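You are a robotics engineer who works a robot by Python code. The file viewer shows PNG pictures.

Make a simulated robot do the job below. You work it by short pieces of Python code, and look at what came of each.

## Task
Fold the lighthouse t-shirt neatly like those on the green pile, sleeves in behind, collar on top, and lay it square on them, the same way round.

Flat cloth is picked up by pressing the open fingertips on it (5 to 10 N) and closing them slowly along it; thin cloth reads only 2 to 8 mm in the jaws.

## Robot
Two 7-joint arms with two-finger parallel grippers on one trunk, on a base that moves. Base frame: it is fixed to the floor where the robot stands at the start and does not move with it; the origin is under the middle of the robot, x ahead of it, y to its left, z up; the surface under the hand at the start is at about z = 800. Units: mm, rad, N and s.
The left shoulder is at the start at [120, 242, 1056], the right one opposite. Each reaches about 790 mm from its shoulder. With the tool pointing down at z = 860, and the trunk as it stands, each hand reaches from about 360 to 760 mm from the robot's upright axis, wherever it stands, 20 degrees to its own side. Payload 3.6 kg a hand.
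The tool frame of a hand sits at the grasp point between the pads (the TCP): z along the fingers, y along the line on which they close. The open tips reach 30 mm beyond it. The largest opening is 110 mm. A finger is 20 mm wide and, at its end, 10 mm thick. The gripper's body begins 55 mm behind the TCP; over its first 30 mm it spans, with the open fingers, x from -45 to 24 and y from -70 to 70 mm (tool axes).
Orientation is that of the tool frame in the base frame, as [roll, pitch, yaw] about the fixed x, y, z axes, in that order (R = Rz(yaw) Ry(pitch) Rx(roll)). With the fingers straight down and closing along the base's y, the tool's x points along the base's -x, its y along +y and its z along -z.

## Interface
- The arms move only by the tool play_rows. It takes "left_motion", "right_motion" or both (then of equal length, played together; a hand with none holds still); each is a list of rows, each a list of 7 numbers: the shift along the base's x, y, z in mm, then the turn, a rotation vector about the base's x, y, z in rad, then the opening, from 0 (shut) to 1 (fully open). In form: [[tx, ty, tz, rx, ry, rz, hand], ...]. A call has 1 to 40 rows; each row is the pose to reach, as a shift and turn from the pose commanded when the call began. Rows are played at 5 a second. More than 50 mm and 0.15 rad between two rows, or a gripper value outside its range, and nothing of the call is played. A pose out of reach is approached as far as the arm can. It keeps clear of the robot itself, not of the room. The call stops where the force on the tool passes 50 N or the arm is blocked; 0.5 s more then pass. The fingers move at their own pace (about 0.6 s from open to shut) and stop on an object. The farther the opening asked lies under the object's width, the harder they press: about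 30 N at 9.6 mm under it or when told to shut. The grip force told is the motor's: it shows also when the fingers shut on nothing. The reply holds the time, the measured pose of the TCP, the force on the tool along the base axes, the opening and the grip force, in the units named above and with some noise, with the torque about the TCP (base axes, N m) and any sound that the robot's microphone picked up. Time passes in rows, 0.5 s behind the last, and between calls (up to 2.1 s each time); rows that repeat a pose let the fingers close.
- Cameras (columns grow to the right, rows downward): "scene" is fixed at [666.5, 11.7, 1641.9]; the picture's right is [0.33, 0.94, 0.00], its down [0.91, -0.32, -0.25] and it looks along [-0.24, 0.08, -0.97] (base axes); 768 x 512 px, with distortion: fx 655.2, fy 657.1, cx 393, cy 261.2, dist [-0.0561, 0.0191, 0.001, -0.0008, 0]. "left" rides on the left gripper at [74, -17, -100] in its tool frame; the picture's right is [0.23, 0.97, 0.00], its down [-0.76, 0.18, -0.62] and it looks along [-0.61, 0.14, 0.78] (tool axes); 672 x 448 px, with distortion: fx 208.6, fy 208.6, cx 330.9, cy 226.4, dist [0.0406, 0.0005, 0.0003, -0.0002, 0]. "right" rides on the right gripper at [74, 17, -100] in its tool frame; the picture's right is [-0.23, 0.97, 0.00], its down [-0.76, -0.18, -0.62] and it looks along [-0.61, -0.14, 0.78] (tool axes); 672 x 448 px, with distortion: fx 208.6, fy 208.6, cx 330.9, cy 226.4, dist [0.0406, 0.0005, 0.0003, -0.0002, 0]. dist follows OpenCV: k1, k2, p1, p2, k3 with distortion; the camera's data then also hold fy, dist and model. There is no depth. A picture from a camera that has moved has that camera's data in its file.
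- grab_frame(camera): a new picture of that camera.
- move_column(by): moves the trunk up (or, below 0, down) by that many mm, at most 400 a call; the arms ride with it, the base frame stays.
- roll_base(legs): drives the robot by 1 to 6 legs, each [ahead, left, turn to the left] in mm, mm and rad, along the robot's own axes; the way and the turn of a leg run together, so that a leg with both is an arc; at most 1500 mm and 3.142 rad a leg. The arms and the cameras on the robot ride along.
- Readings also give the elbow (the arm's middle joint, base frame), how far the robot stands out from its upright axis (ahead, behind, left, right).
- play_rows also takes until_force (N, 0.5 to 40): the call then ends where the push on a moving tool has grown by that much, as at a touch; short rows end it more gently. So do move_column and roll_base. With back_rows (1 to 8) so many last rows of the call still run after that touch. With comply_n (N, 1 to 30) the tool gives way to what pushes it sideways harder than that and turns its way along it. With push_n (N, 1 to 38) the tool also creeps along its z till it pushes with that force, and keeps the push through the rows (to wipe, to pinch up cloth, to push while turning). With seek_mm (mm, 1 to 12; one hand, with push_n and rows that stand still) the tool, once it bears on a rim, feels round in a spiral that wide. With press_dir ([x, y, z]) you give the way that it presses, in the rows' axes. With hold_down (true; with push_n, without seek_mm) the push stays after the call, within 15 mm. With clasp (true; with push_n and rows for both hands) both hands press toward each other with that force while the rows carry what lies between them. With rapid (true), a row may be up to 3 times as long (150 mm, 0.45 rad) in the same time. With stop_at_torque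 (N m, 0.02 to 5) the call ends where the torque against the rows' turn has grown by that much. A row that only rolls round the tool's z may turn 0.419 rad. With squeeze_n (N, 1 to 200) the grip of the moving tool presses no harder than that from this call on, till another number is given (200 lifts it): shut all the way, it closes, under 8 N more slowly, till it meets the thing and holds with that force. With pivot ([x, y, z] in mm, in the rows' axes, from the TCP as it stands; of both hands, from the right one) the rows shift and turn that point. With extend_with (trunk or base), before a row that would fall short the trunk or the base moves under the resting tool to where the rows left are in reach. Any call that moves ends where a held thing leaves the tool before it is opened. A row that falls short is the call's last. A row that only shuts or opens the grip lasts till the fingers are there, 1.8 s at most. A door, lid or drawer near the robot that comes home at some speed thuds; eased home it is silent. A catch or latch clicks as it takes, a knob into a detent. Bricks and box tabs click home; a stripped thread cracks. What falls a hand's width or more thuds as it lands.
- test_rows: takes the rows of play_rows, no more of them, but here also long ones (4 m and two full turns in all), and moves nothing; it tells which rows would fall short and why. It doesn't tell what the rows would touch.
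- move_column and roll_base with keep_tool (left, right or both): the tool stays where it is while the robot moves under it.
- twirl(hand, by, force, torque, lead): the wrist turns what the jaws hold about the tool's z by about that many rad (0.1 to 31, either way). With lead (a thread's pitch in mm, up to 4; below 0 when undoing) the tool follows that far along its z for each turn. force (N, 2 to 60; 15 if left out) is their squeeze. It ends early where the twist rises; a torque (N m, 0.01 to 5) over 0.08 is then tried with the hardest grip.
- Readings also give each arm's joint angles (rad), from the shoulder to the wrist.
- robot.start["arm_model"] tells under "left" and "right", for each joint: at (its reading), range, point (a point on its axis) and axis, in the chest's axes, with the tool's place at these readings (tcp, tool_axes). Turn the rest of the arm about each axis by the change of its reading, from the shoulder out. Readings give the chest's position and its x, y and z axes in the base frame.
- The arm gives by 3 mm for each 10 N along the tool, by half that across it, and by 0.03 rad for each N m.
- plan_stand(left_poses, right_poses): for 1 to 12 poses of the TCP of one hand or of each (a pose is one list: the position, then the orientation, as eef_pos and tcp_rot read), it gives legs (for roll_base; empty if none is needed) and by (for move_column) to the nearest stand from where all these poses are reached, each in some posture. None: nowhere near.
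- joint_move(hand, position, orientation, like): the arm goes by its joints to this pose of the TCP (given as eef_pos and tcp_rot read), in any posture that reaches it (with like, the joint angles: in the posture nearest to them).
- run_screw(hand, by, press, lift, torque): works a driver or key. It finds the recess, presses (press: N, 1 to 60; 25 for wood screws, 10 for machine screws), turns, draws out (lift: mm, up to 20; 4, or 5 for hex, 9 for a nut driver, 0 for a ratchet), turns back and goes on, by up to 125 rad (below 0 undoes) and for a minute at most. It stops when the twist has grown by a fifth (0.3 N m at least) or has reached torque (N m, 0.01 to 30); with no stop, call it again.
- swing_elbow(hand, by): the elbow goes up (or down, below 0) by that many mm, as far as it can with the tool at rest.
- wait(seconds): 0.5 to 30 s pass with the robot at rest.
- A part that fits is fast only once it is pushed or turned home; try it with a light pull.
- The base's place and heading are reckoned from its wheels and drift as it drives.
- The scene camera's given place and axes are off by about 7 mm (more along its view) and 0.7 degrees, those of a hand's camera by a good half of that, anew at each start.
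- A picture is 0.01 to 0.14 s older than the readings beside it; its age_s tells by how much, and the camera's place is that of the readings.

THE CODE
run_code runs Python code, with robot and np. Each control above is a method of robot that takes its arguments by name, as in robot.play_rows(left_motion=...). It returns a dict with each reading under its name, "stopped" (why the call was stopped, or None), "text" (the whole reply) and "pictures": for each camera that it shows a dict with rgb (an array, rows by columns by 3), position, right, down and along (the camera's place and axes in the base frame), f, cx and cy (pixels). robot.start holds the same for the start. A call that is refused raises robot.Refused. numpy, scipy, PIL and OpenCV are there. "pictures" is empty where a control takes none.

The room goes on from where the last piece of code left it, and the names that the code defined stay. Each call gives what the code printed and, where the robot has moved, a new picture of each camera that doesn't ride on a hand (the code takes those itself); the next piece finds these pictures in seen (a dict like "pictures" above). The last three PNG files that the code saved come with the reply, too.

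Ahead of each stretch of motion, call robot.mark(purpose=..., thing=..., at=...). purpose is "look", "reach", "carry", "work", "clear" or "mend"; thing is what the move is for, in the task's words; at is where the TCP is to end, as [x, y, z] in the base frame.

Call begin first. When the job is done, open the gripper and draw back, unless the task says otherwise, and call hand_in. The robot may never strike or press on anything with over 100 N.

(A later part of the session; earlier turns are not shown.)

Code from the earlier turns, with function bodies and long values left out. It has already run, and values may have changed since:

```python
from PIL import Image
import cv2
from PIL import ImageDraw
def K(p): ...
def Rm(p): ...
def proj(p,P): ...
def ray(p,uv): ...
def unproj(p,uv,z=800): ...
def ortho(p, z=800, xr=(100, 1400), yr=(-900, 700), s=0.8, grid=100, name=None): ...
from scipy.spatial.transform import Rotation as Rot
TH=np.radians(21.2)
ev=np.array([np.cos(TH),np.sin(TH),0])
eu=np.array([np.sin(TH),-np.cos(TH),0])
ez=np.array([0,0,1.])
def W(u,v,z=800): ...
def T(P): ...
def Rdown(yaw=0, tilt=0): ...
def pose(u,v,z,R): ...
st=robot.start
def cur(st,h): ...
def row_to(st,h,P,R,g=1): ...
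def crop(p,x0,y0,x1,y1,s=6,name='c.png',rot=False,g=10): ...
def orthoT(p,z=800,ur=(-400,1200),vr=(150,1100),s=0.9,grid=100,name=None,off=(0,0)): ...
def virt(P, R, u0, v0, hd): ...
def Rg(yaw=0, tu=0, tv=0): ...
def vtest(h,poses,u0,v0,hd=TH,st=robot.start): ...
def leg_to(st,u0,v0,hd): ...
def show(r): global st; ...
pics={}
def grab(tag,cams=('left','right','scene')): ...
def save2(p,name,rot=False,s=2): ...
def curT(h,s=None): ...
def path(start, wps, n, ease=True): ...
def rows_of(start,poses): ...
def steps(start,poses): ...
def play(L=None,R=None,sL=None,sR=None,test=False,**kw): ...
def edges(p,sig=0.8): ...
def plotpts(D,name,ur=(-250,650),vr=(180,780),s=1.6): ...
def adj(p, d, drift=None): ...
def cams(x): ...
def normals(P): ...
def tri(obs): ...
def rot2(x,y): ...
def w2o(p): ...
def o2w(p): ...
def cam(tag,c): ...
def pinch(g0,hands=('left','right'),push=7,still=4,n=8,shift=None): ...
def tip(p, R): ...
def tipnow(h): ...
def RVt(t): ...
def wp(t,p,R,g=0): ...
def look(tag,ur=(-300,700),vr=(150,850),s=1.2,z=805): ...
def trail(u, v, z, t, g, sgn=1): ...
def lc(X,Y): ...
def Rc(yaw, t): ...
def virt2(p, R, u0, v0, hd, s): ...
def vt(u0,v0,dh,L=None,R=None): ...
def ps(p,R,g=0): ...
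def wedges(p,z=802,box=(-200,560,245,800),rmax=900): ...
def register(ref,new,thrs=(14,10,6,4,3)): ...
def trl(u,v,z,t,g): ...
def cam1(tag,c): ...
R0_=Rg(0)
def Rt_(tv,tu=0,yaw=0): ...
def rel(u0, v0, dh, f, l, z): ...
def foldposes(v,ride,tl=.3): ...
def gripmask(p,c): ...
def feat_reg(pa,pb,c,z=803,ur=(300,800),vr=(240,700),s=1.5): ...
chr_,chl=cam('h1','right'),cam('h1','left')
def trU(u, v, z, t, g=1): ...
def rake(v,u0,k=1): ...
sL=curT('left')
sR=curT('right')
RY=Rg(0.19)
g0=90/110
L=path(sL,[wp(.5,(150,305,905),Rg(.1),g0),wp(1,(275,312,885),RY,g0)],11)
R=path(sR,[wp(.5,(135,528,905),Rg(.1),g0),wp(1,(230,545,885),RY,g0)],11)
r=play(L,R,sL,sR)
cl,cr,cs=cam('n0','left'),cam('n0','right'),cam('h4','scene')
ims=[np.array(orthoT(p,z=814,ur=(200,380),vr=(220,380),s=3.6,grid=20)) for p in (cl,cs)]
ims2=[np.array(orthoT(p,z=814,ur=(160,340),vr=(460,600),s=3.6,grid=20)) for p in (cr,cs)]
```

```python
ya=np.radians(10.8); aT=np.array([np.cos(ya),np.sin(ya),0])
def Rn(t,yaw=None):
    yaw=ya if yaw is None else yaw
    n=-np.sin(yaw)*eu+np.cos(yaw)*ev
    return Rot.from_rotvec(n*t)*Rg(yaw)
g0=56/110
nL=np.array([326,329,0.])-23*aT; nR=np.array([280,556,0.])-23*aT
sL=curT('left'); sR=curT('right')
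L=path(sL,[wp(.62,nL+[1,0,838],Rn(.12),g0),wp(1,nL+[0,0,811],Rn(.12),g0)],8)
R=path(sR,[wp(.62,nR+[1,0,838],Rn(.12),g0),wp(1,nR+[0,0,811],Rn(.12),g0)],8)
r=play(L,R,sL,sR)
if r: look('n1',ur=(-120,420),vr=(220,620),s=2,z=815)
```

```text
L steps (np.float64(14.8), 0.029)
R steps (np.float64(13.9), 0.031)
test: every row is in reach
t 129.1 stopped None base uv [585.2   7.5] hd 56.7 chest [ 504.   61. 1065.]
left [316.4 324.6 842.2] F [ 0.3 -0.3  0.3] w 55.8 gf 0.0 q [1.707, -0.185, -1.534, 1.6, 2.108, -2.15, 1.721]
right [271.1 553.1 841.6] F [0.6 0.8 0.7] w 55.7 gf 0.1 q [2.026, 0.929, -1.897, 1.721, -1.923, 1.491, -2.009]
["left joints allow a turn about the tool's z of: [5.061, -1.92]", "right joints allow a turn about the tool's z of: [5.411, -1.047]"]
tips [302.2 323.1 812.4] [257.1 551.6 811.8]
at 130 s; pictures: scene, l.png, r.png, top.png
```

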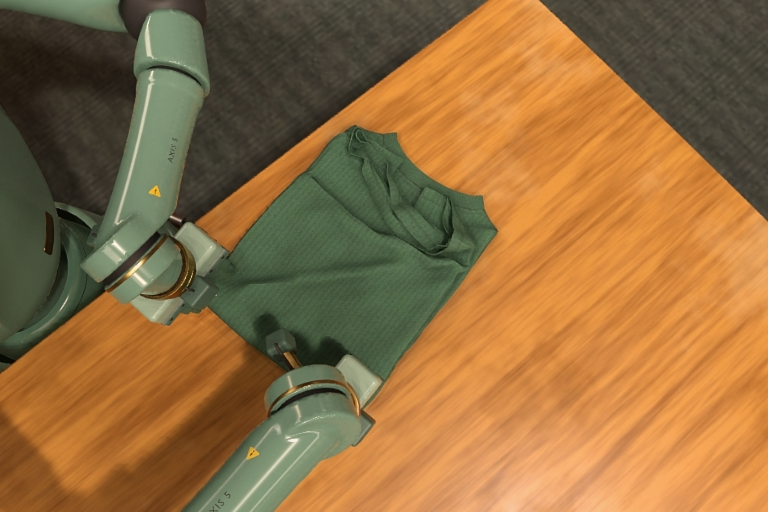

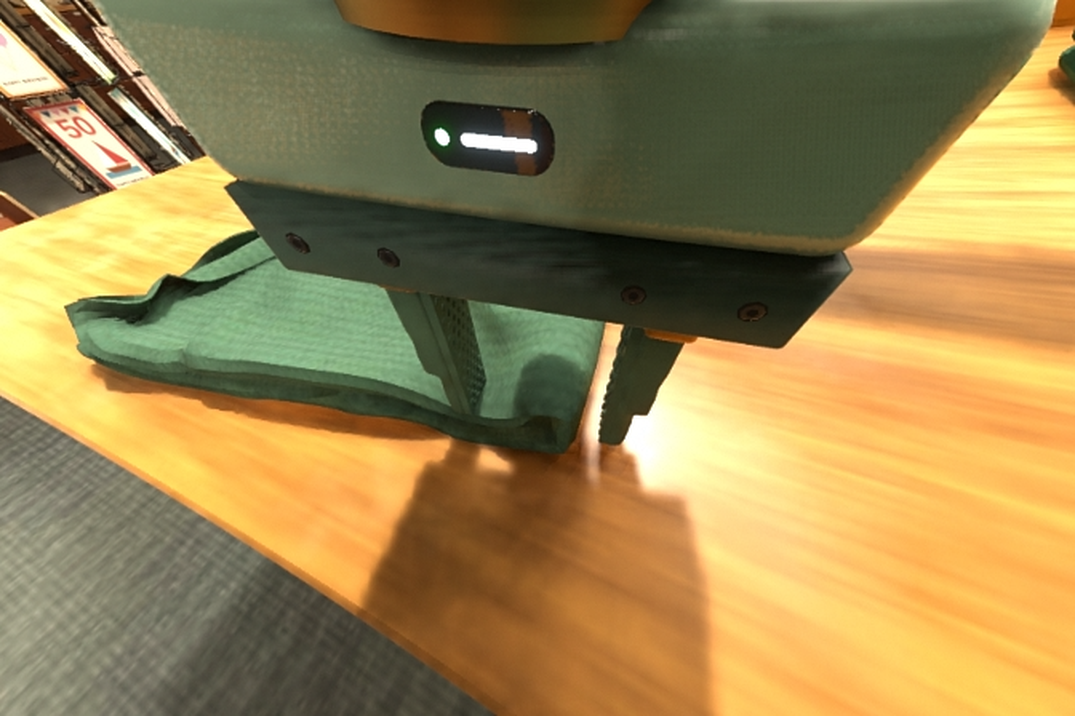

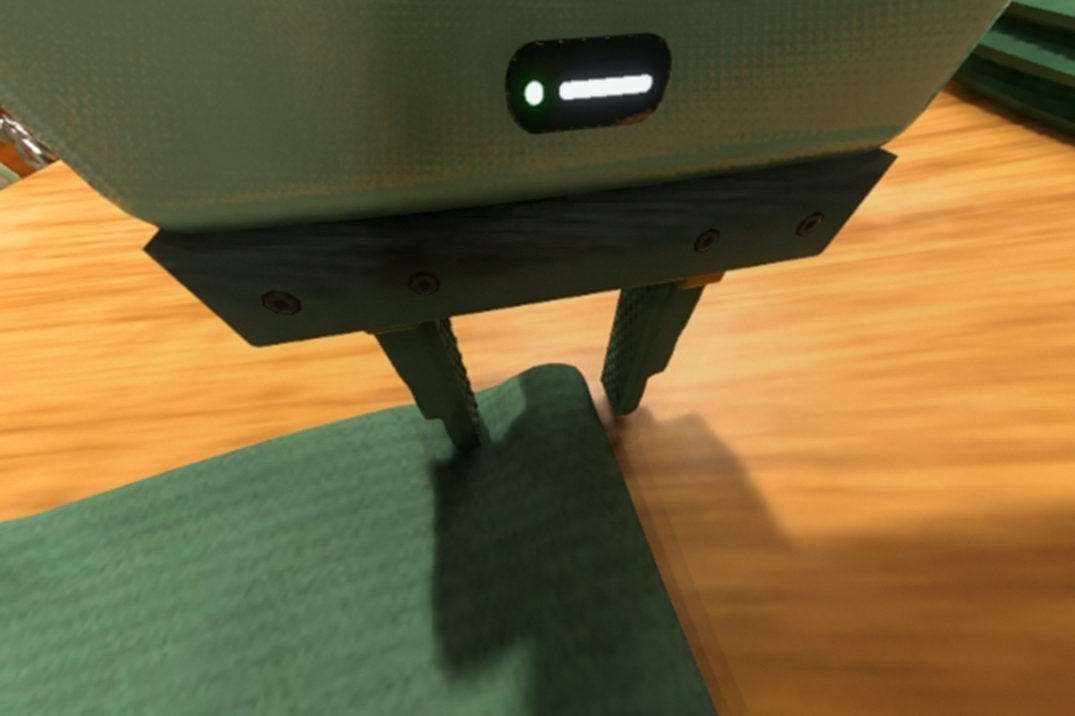

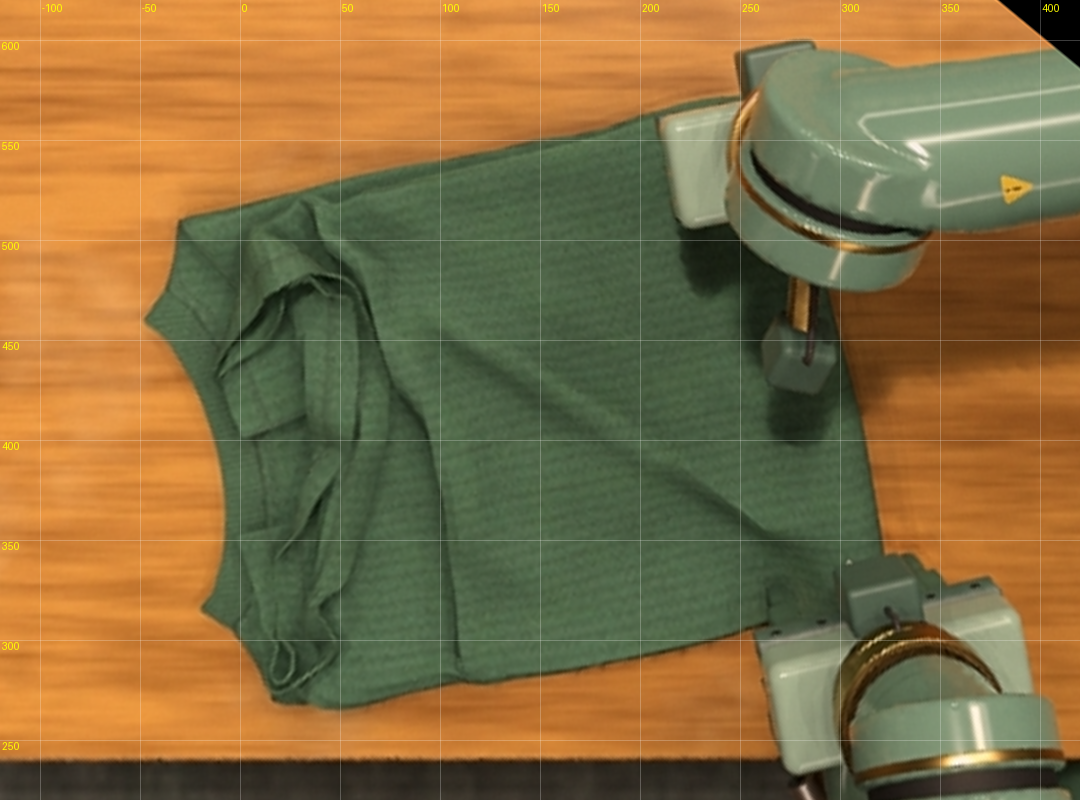

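```python
nB=-np.sin(ya)*eu+np.cos(ya)*ev
rows=[[0,0,0,0,0,0,g0]]*2+[[*map(float,W(*(aT*3*i/9))),*map(float,nB*.1*i/9),float(g0*(1-i/9))] for i in range(1,10)]
rows.append(rows[-1])
robot.mark(purpose='work',thing='folded lighthouse t-shirt, pinch the corners of the fold',at=W(*tip(nR+[0,0,807],Rn(.22))).tolist())
r=robot.play_rows(left_motion=rows,right_motion=rows,push_n=8); show(r)
look('n2',ur=(-120,420),vr=(220,620),s=2,z=815)
```

```text
t 132.4 stopped None base uv [585.2   7.5] hd 56.7 chest [ 505.   61. 1064.]
left [317.8 326.1 836.5] F [-1.7  0.3  9. ] w 8.1 gf 19.5 q [1.747, -0.241, -1.606, 1.573, 2.108, -2.176, 1.77]
right [272.3 552.4 836.2] F [-0.5 -2.8  7.7] w 9.3 gf 29.9 q [1.977, 1.0, -1.855, 1.777, -1.923, 1.368, -1.97]
["left joints allow a turn about the tool's z of: [5.061, -1.571]", "right joints allow a turn about the tool's z of: [5.411, -1.047]"]
tips [300.5 324.1 807.2] [255.2 550.3 806.9]
at 132 s; pictures: scene, l.png, r.png, top.png
```

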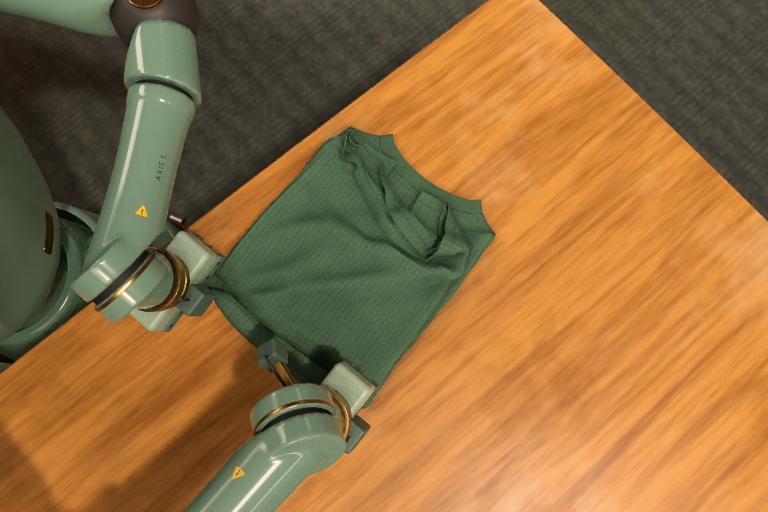

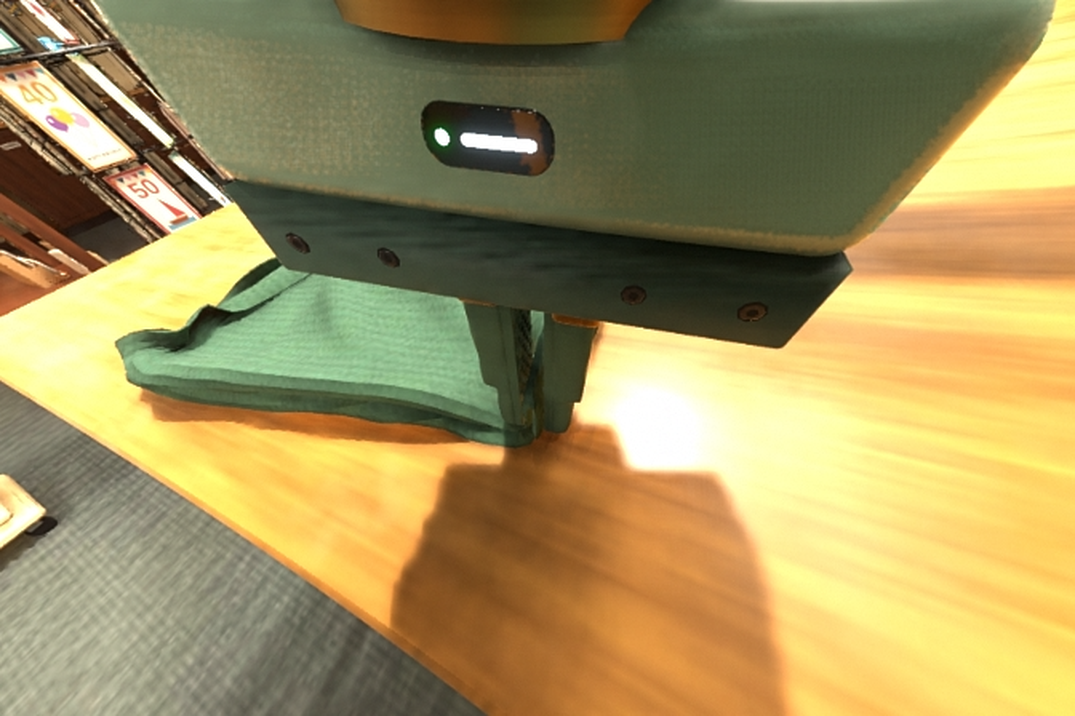

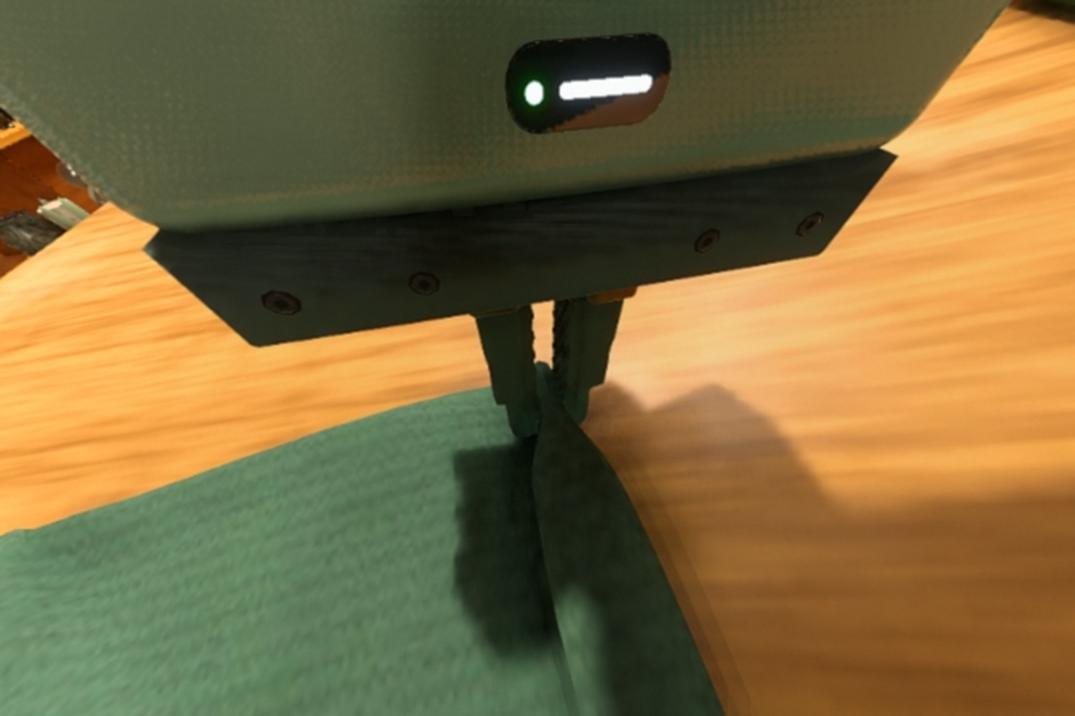

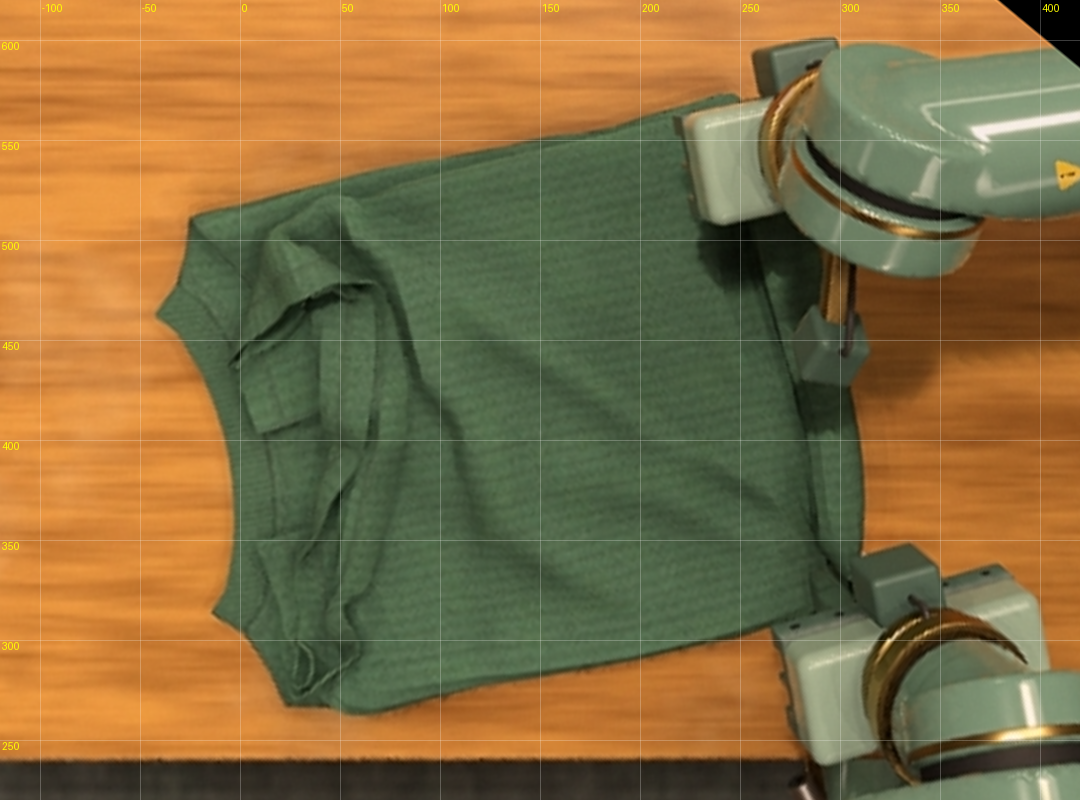

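```python
def P6(p,R): return list(map(float,W(*tip(p,R))))+list(map(float,R.as_euler('xyz')))
def stand_info(r):
    x_,y_,h_=st['robot x, y, heading']
    for l in r['legs'] or []:
        th=l[2]; d=np.array(l[:2]); a=h_+th/2
        if abs(th)>1e-4: d=d*2*np.sin(th/2)/th
        x_+=np.cos(a)*d[0]-np.sin(a)*d[1]; y_+=np.sin(a)*d[0]+np.cos(a)*d[1]; h_+=th
    return o2w(T([x_,y_,0])).round(),round(np.degrees(h_-TH)),r['by']
for t0,t1 in [(0,0),(0,.2),(.2,.35),(0,-.2)]:
    r=robot.plan_stand(left_poses=[P6((935,606,1185),Rt_(t0)),P6((780,606,1030),Rt_(t0)),P6((625,606,866),Rt_(t1))],right_poses=[P6((935,836,1185),Rt_(t0)),P6((780,836,1030),Rt_(t0)),P6((625,836,866),Rt_(t1))])
    print(t0,t1,r['text'].replace('\n',' '), stand_info(r) if r.get('legs') is not None else None)
def drape(v,t0,t1,dz=0): return [ps((935,v,1060-dz),Rt_(t0)),ps((935,v,1185-dz),Rt_(t0)),ps((780,v,1030-dz),Rt_(t0)),ps((625,v,866-dz),Rt_(t1)),ps((590,v,880-dz),Rt_(t1+.15))]
for u0 in (1375,1350):
  for t0,t1 in [(0,.2),(.3,.3),(.6,.35)]:
    print(u0,t0,t1,vt(u0,721,np.pi/2,drape(606,t0,t1),drape(836,t0,t1)))
```

```text
0 0 legs: None by: None None
0 0.2 legs: None by: None None
0.2 0.35 legs: None by: None None
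0 -0.2 legs: None by: None None
1375 0 0.2 left hand would fall short: row 1, 2, 3, 5 (row 1: joint 5 at its end (1 is at the shoulder); short by 8.0 mm and 0.017 rad; the last pose is in reach with the trunk moved by -50.0 mm; with extend_with the robot looks for a place from which the rows are in reach)
right hand would fall short: row 4, 5 (row 4: the arm is stretched; short by 4.0 mm and 0.0 rad; the last pose is in reach with the trunk moved by -50.0 mm; with extend_with the robot looks for a place from which the rows are in reach)
1375 0.3 0.3 left hand would fall short: row 2 (row 2: joint 5 at its end (1 is at the shoulder); short by 29.0 mm and 0.0 rad; another posture of the arm reaches the last pose; with extend_with the robot looks for a place from which the rows are in reach)
1375 0.6 0.35 every row is in reach
1350 0 0.2 left hand would fall short: row 1, 2, 3 (row 1: joint 5 at its end (1 is at the shoulder); short by 12.0 mm and 0.035 rad; another posture of the arm reaches the last pose; with extend_with the robot looks for a place from which the rows are in reach)
1350 0.3 0.3 left hand would fall short: row 2 (row 2: joint 5 at its end (1 is at the shoulder); short by 42.0 mm and 0.017 rad; another posture of the arm reaches the last pose; with extend_with the robot looks for a place from which the rows are in reach)
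1350 0.6 0.35 every row is in reach
at 132 s; pictures: scene
```

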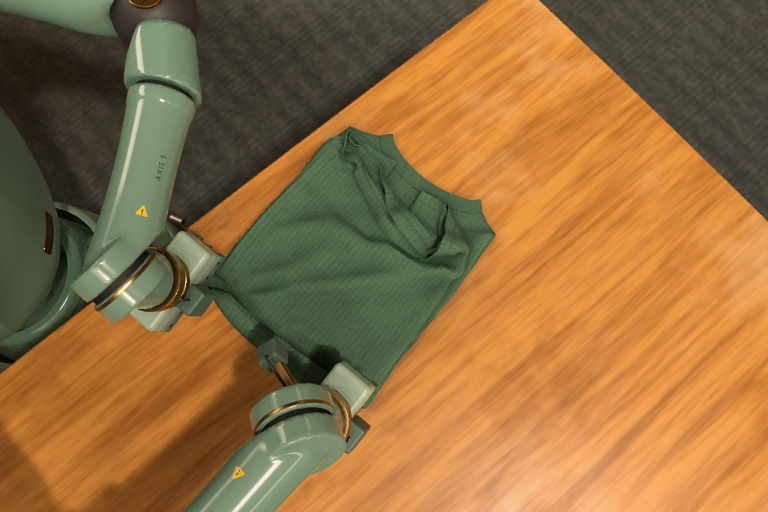

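```python
def rot16(x,y): return (671.5-(x+.5)/1.6,447.5-(y+.5)/1.6)
print('counter corner top',tri([(chl,rot16(977,175)),(cam('h2','right'),rot16(1018,90))]))
print('table far right corner',T(unproj(chr_,rot16(836,243),800)).round(),T(unproj(chl,rot16(947,232),800)).round(),'end edge',T(unproj(chr_,[rot16(1074,412),rot16(950,325)],800)).round(),T(unproj(chl,[rot16(1040,338)],800)).round())
ims=[orthoT(p,z=0,ur=(300,2800),vr=(-1200,1500),s=0.2,grid=250) for p in (cam('b3','left'),cam1('pre1','right'),cam('h1','right'))]
Image.fromarray(np.hstack([np.array(i) for i in ims])).save('floor.png')
a=Image.fromarray(pics['f4','right']['rgb']).rotate(180).crop((0,0,220,448)).resize((550,1120),Image.LANCZOS)
b=Image.fromarray(pics['n0','right']['rgb']).rotate(180).crop((452,0,672,448)).resize((550,1120),Image.LANCZOS)
Image.fromarray(np.hstack([np.array(a),np.array(b)])).save('c1.png')
```

```text
counter corner top (array([1130.8, 1013.6,  897.1]), [[-0.2, 0.3], [0.1, -0.3]])
table far right corner [[1172.  877.  800.]] [[1161.  998.  800.]] end edge [[1171.  507.  800.]
 [1172.  656.  800.]] [[1154.  713.  800.]]
at 132 s; pictures: floor.png, c1.png
```

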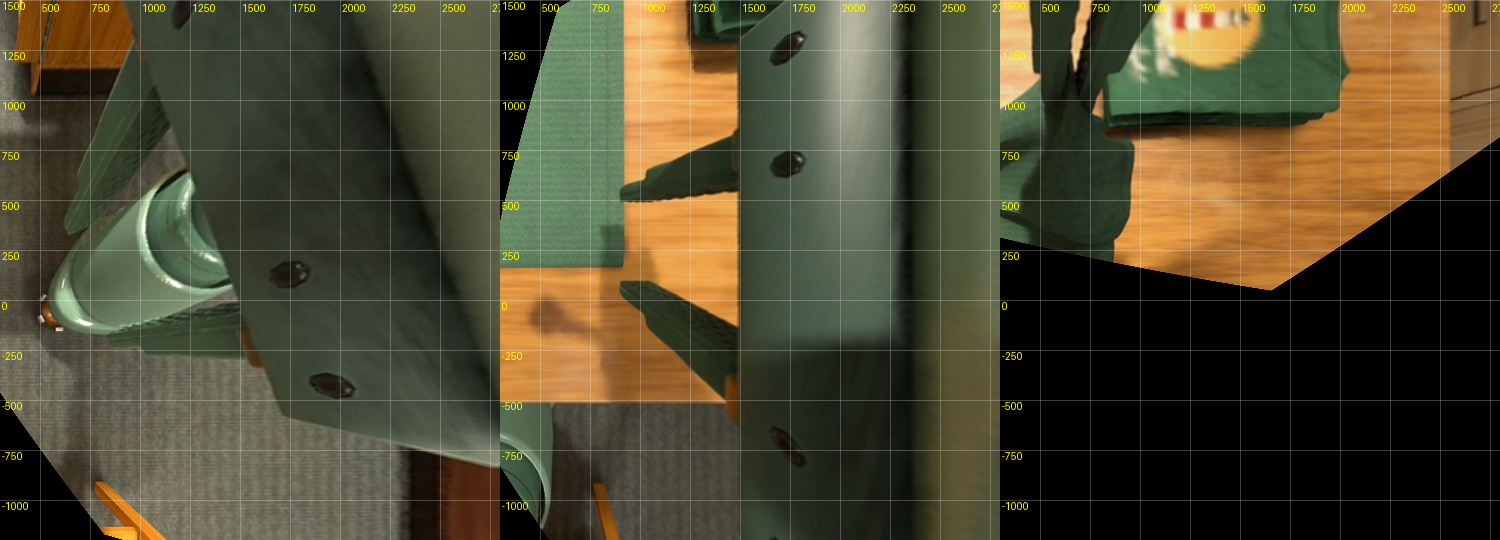

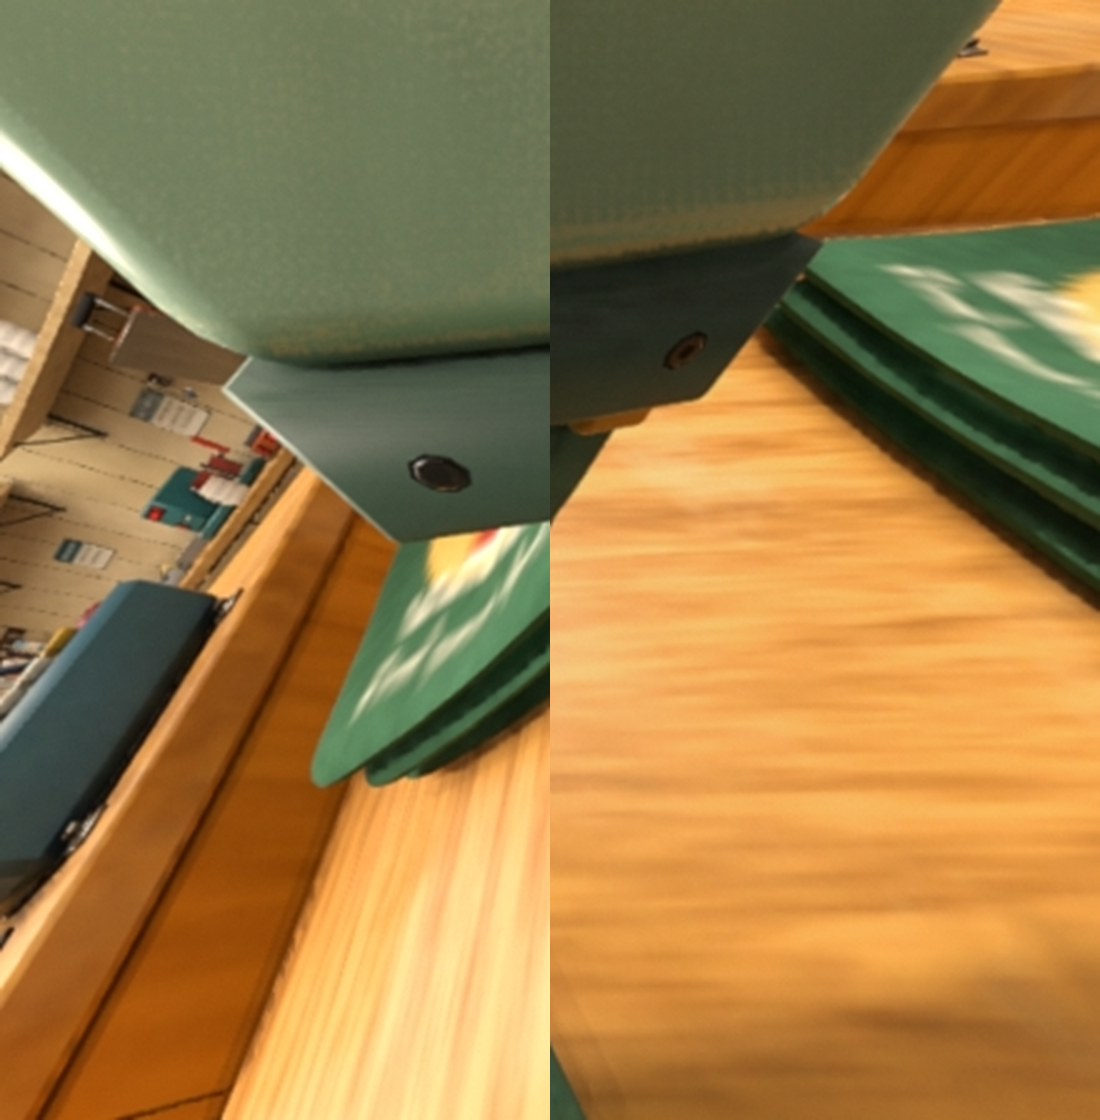

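```python
tl_,tr_=tipnow('left'),tipnow('right'); half=np.linalg.norm((tr_-tl_)[:2])/2; c0=(tl_+tr_)/2
y0=np.arctan2(-(tr_-tl_)[0],(tr_-tl_)[1]); print(half,np.degrees(y0),c0)
x_,y_,h_=st['robot x, y, heading']; bw=o2w(T([x_,y_,0])); dh=h_-TH
cc=np.array(rel(bw[0],bw[1],dh,415,0,0)); yc=dh-np.pi/2
def pair(keys):
    Lw=[];Rw=[]
    for t,c,yaw,tilt in keys:
        n=np.array([-np.sin(yaw),np.cos(yaw),0]); c=np.array(c,float)
        Lw.append(wp(t,c-half*n,Rn(tilt,yaw))); Rw.append(wp(t,c+half*n,Rn(tilt,yaw)))
    return Lw,Rw
sL=curT('left'); sR=curT('right'); sL=(sL[0]-[0,0,2],sL[1],0); sR=(sR[0]-[0,0,2],sR[1],0)
for tt in (.6,.7,.8):
    Lw,Rw=pair([(.08,c0+[0,0,14],y0,.22),(.3,c0-25*aT+[0,0,130],y0,.25),(.52,(215,415,1060),y0-.03,.45),(.7,(190,375,1150),y0-.15,tt),(.86,(200,300,1180),-.25,tt),(1,(cc[0],cc[1],1185),yc,tt)])
    L=path(sL,Lw,32); R=path(sR,Rw,32)
    t=play(L,R,sL,sR,test=True)
    if 'every' in t: break
print(tt)
if 'every' in t:
    robot.mark(purpose='carry',thing='folded lighthouse t-shirt, to the green pile',at=W(*tip((625,836,866),Rt_(.3))).tolist())
    r=play(L,R,sL,sR)
    if r: look('c1')
```

```text
115.3265914920367 11.326991340918715 [277.86544371 437.21437518 807.09356249]
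L steps (np.float64(24.6), 0.068)
R steps (np.float64(23.4), 0.068)
test: every row is in reach
0.6
L steps (np.float64(24.6), 0.068)
R steps (np.float64(23.4), 0.068)
test: every row is in reach
t 139.5 stopped None base uv [585.2   7.5] hd 56.7 chest [ 504.   61. 1064.]
left [ 187.3  128.1 1207.3] F [-0.2  0.4 -0.3] w 7.2 gf 17.2 q [2.658, 0.576, -1.281, 1.998, 2.791, -2.36, 0.81]
right [ 315.9  323.4 1208.4] F [ 0.1 -0.  -1. ] w 8.3 gf 28.6 q [2.763, 0.592, -1.403, 1.993, -1.967, 2.206, -0.894]
["left joints allow a turn about the tool's z of: [3.84, -2.443]", "right joints allow a turn about the tool's z of: [4.189, -2.094]"]
tips [ 162.3  136.6 1182.5] [ 291.1  331.9 1183.6]
at 140 s; pictures: scene, l.png, r.png, top.png
```

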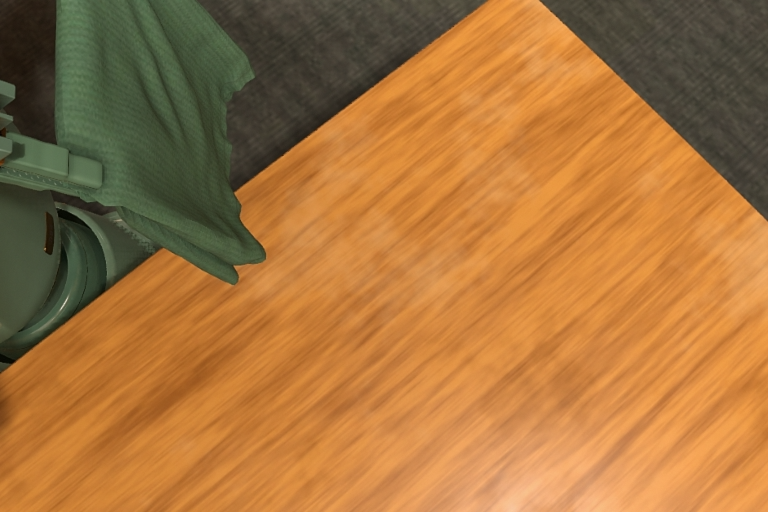

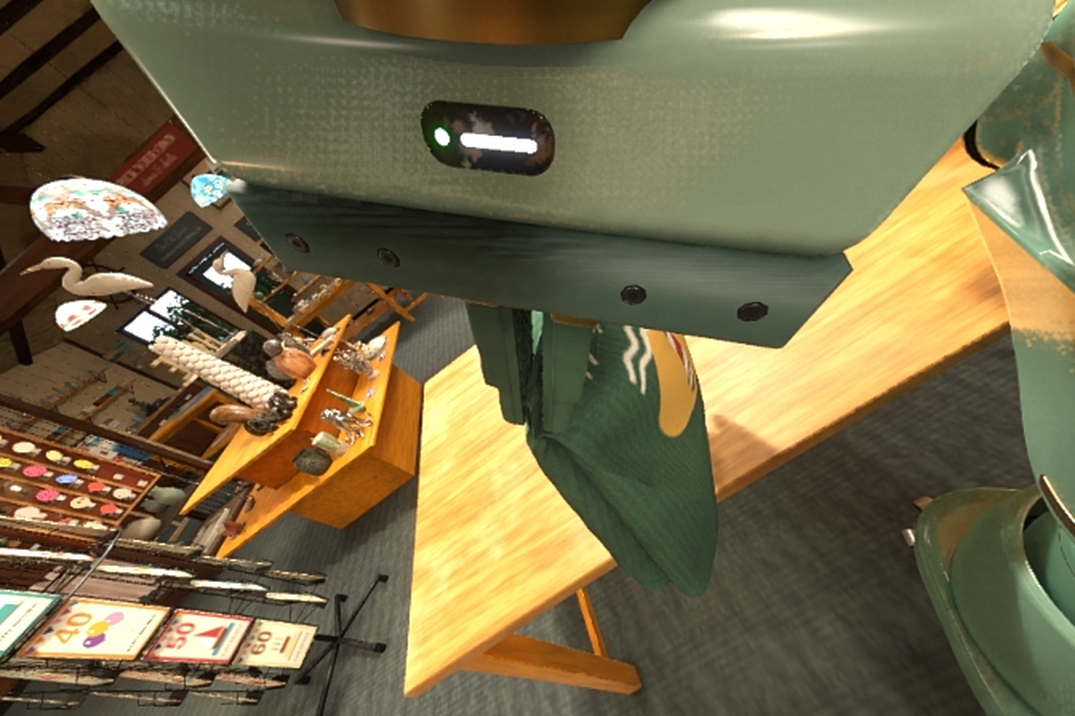

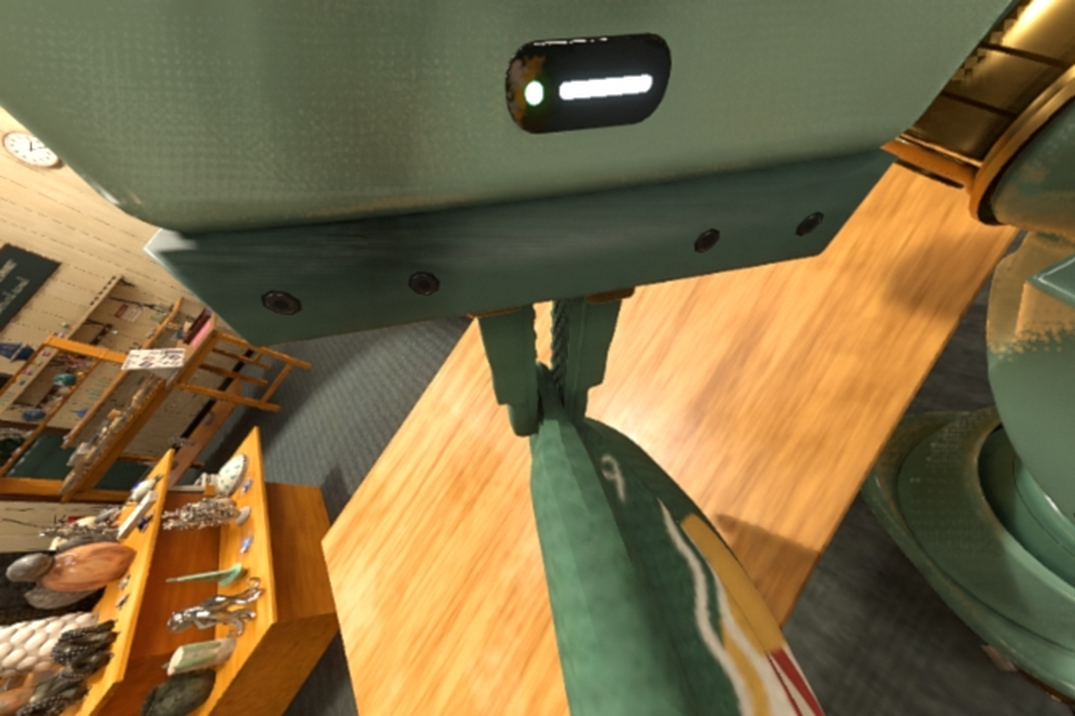

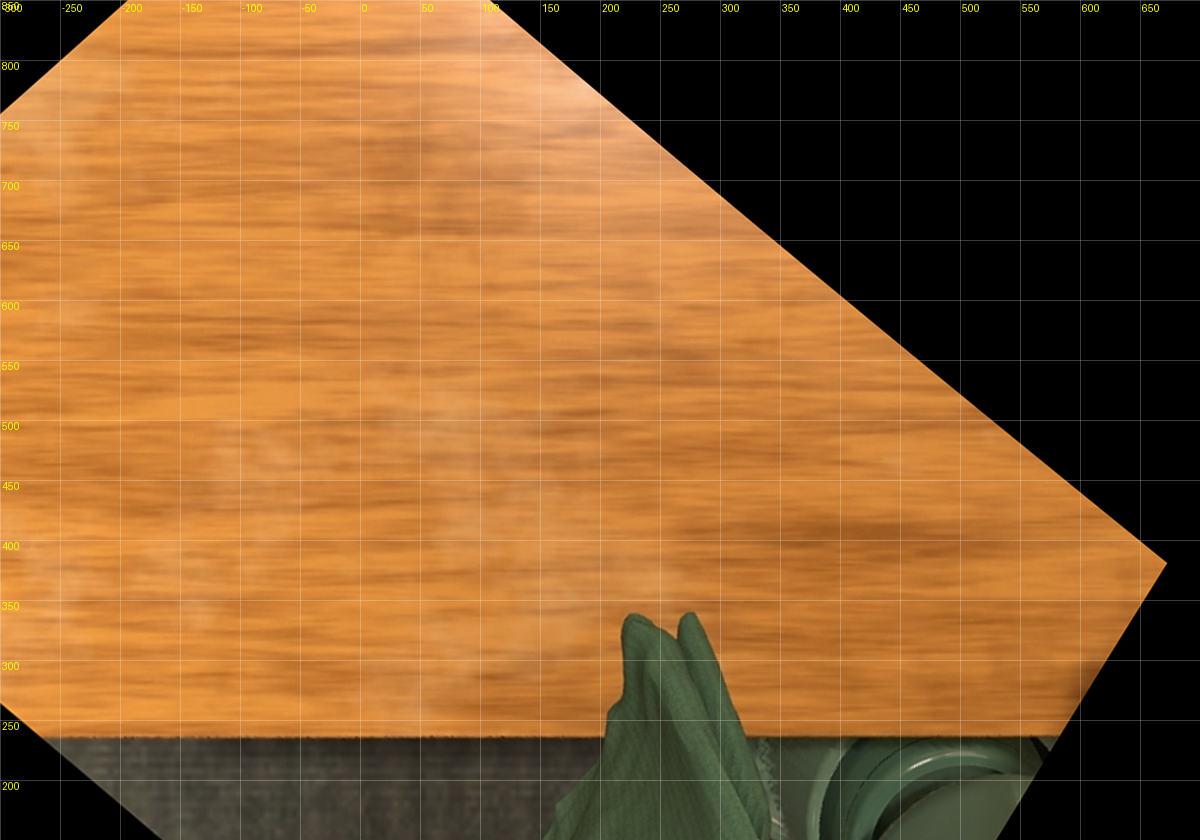

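```python
def vplane(p,c,yaw,off,name=None,s=2,zr=(800,1230),nr=(-200,200)):
    a=np.array([np.cos(yaw),np.sin(yaw),0]); n=np.array([-np.sin(yaw),np.cos(yaw),0])
    Z=zr[1]-(np.arange(int((zr[1]-zr[0])*s))+.5)/s; Nn=nr[0]+(np.arange(int((nr[1]-nr[0])*s))+.5)/s
    ZZ,NN=np.meshgrid(Z,Nn,indexing='ij'); Q=np.array([c[0],c[1],0])+off*a+NN[...,None]*n+ZZ[...,None]*np.array([0,0,1.])
    uv=proj(p,Q[...,0:1]*eu+Q[...,1:2]*ev+Q[...,2:3]*ez).astype(np.float32)
    I=Image.fromarray(cv2.remap(p['rgb'],uv[...,0],uv[...,1],cv2.INTER_CUBIC)); d=ImageDraw.Draw(I,'RGBA')
    for z in range(800,1250,50): d.line([(0,(zr[1]-z)*s),(I.size[0],(zr[1]-z)*s)],fill=(255,255,255,70)); d.text((2,(zr[1]-z)*s),str(z),fill=(255,255,0,255))
    for k in range(-200,200,50): d.line([((k-nr[0])*s,0),((k-nr[0])*s,I.size[1])],fill=(255,255,255,70)); d.text(((k-nr[0])*s,2),str(k),fill=(255,255,0,255))
    if name: I.save(name)
    return I
cm=(tipnow('left')+tipnow('right'))/2
vplane(cam('c1','scene'),cm,yc,-25,'c1.png')
crop(pics['c1','left'],210,60,370,250,6,'c2.png',rot=True,g=0)
crop(pics['c1','scene'],40,0,290,300,4,'c3.png',g=20)
cl,cs=cam('c1','left'),cam('c1','scene')
print('hem near corner',tri([(cl,rot16(655,588)),(cs,(254,76))]))
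```

```text
hem near corner (array([ 94.9, 154.5, 872.5]), [[3.5, -2.0], [-3.5, 3.6]])
at 140 s; pictures: c1.png, c2.png, c3.png
```

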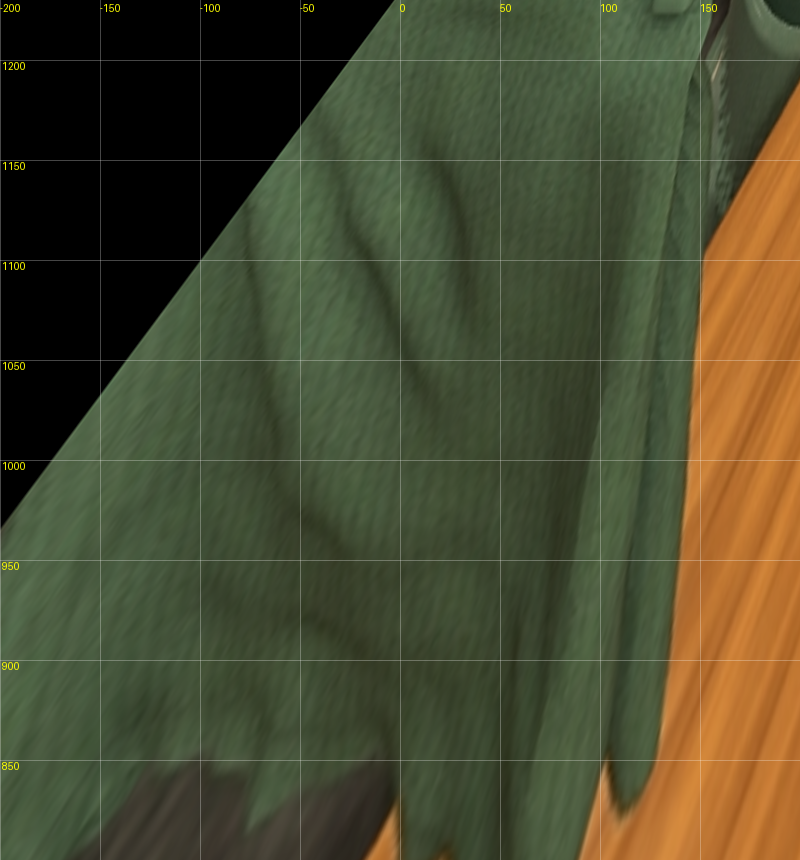

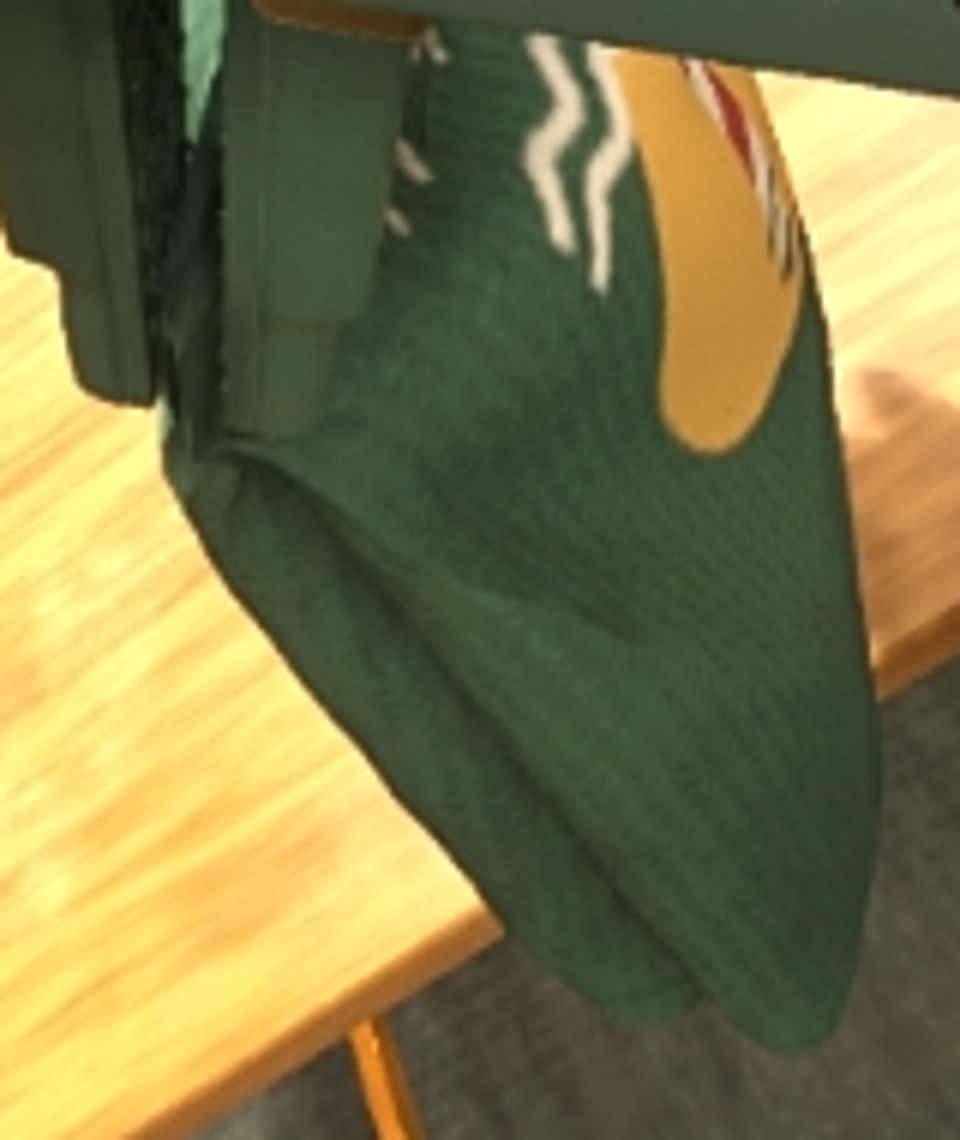

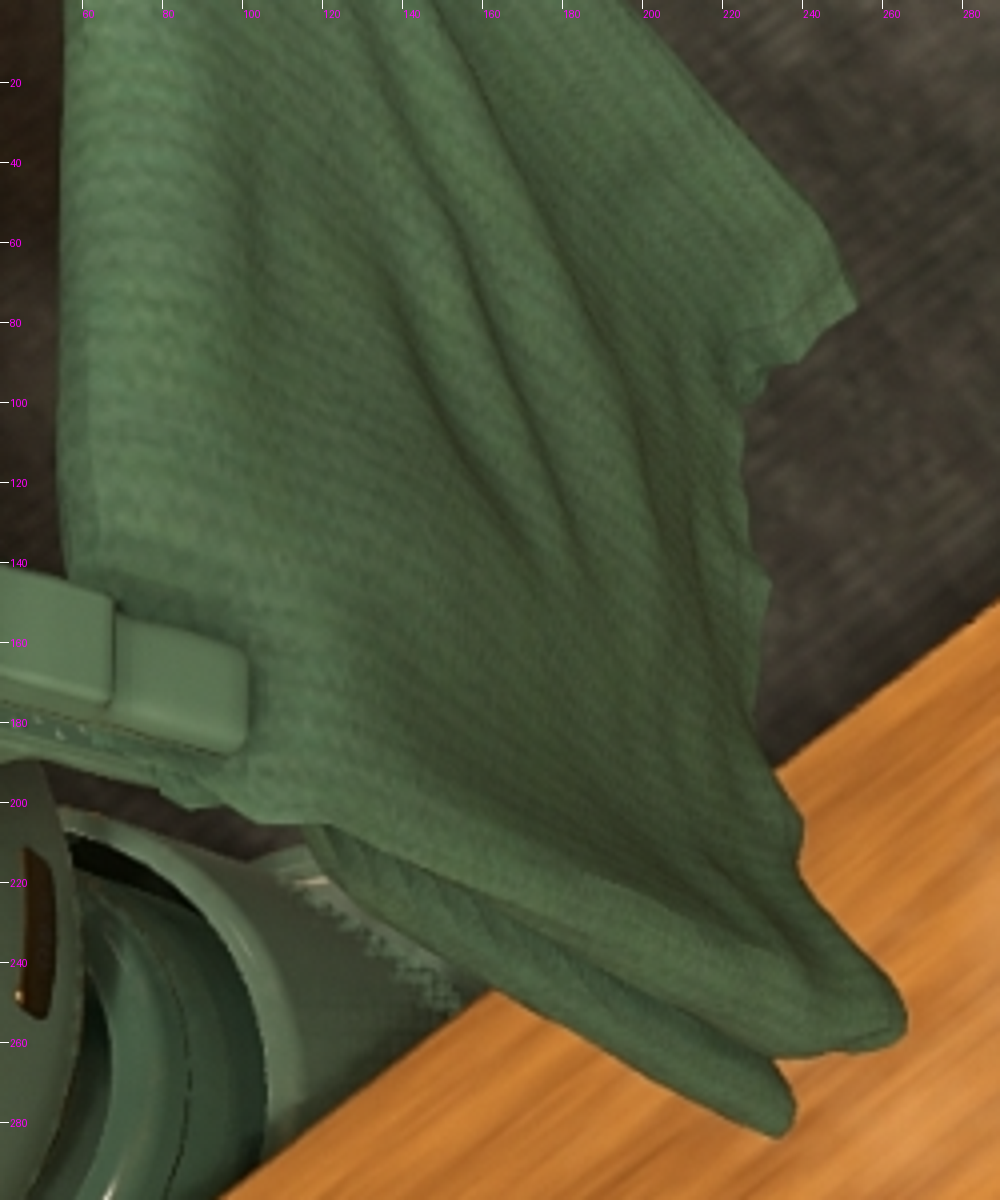

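```python
def legs_through(wps):
    s={'robot x, y, heading':list(st['robot x, y, heading'])}; out=[]
    for u0,v0,dh in wps:
        b=w2o((u0,v0,0)); hd=TH+np.radians(dh)
        out.append(leg_to(s,b[0],b[1],hd)); p=W(*b); s['robot x, y, heading']=[p[0],p[1],hd]
    return out
lgs=legs_through([(1270,-85,68),(1520,190,86),(1450,715,90)]); print(np.round(lgs,3))
r=robot.roll_base(legs=lgs); show(r)
grab('c2'); save2(pics['c2','left'],'l.png',True,1.8); save2(pics['c2','right'],'r.png',True,1.8)
print(tipnow('left'),tipnow('right'))
ims=[np.array(orthoT(cam('c2',c),z=846,ur=(540,1240),vr=(420,1020),s=1.1,grid=50)) for c in ('left','right')]
Image.fromarray(np.hstack(ims)).save('top.png')
```

```text
[[-6.59597e+02 -2.43078e+02  1.98000e-01]
 [-1.82210e+02 -3.25678e+02  3.14000e-01]
 [ 8.87320e+01 -5.22270e+02  7.00000e-02]]
t 150.6 stopped None base uv [1492.   732.2] hd 89.6 chest [1390.  733. 1065.]
left [1088.   618.4 1207. ] F [ 0.7  0.2 -1.3] w 7.2 gf 17.0 q [2.66, 0.574, -1.281, 1.998, 2.793, -2.36, 0.81]
right [1091.2  852.8 1206.8] F [-0.5 -0.1 -1. ] w 8.3 gf 28.1 q [2.763, 0.592, -1.403, 1.991, -1.967, 2.206, -0.89]
[1060.54812851  617.12483295 1182.19923704] [1064.07219881  851.59779869 1181.96552744]
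at 151 s; pictures: scene, l.png, r.png, top.png
```

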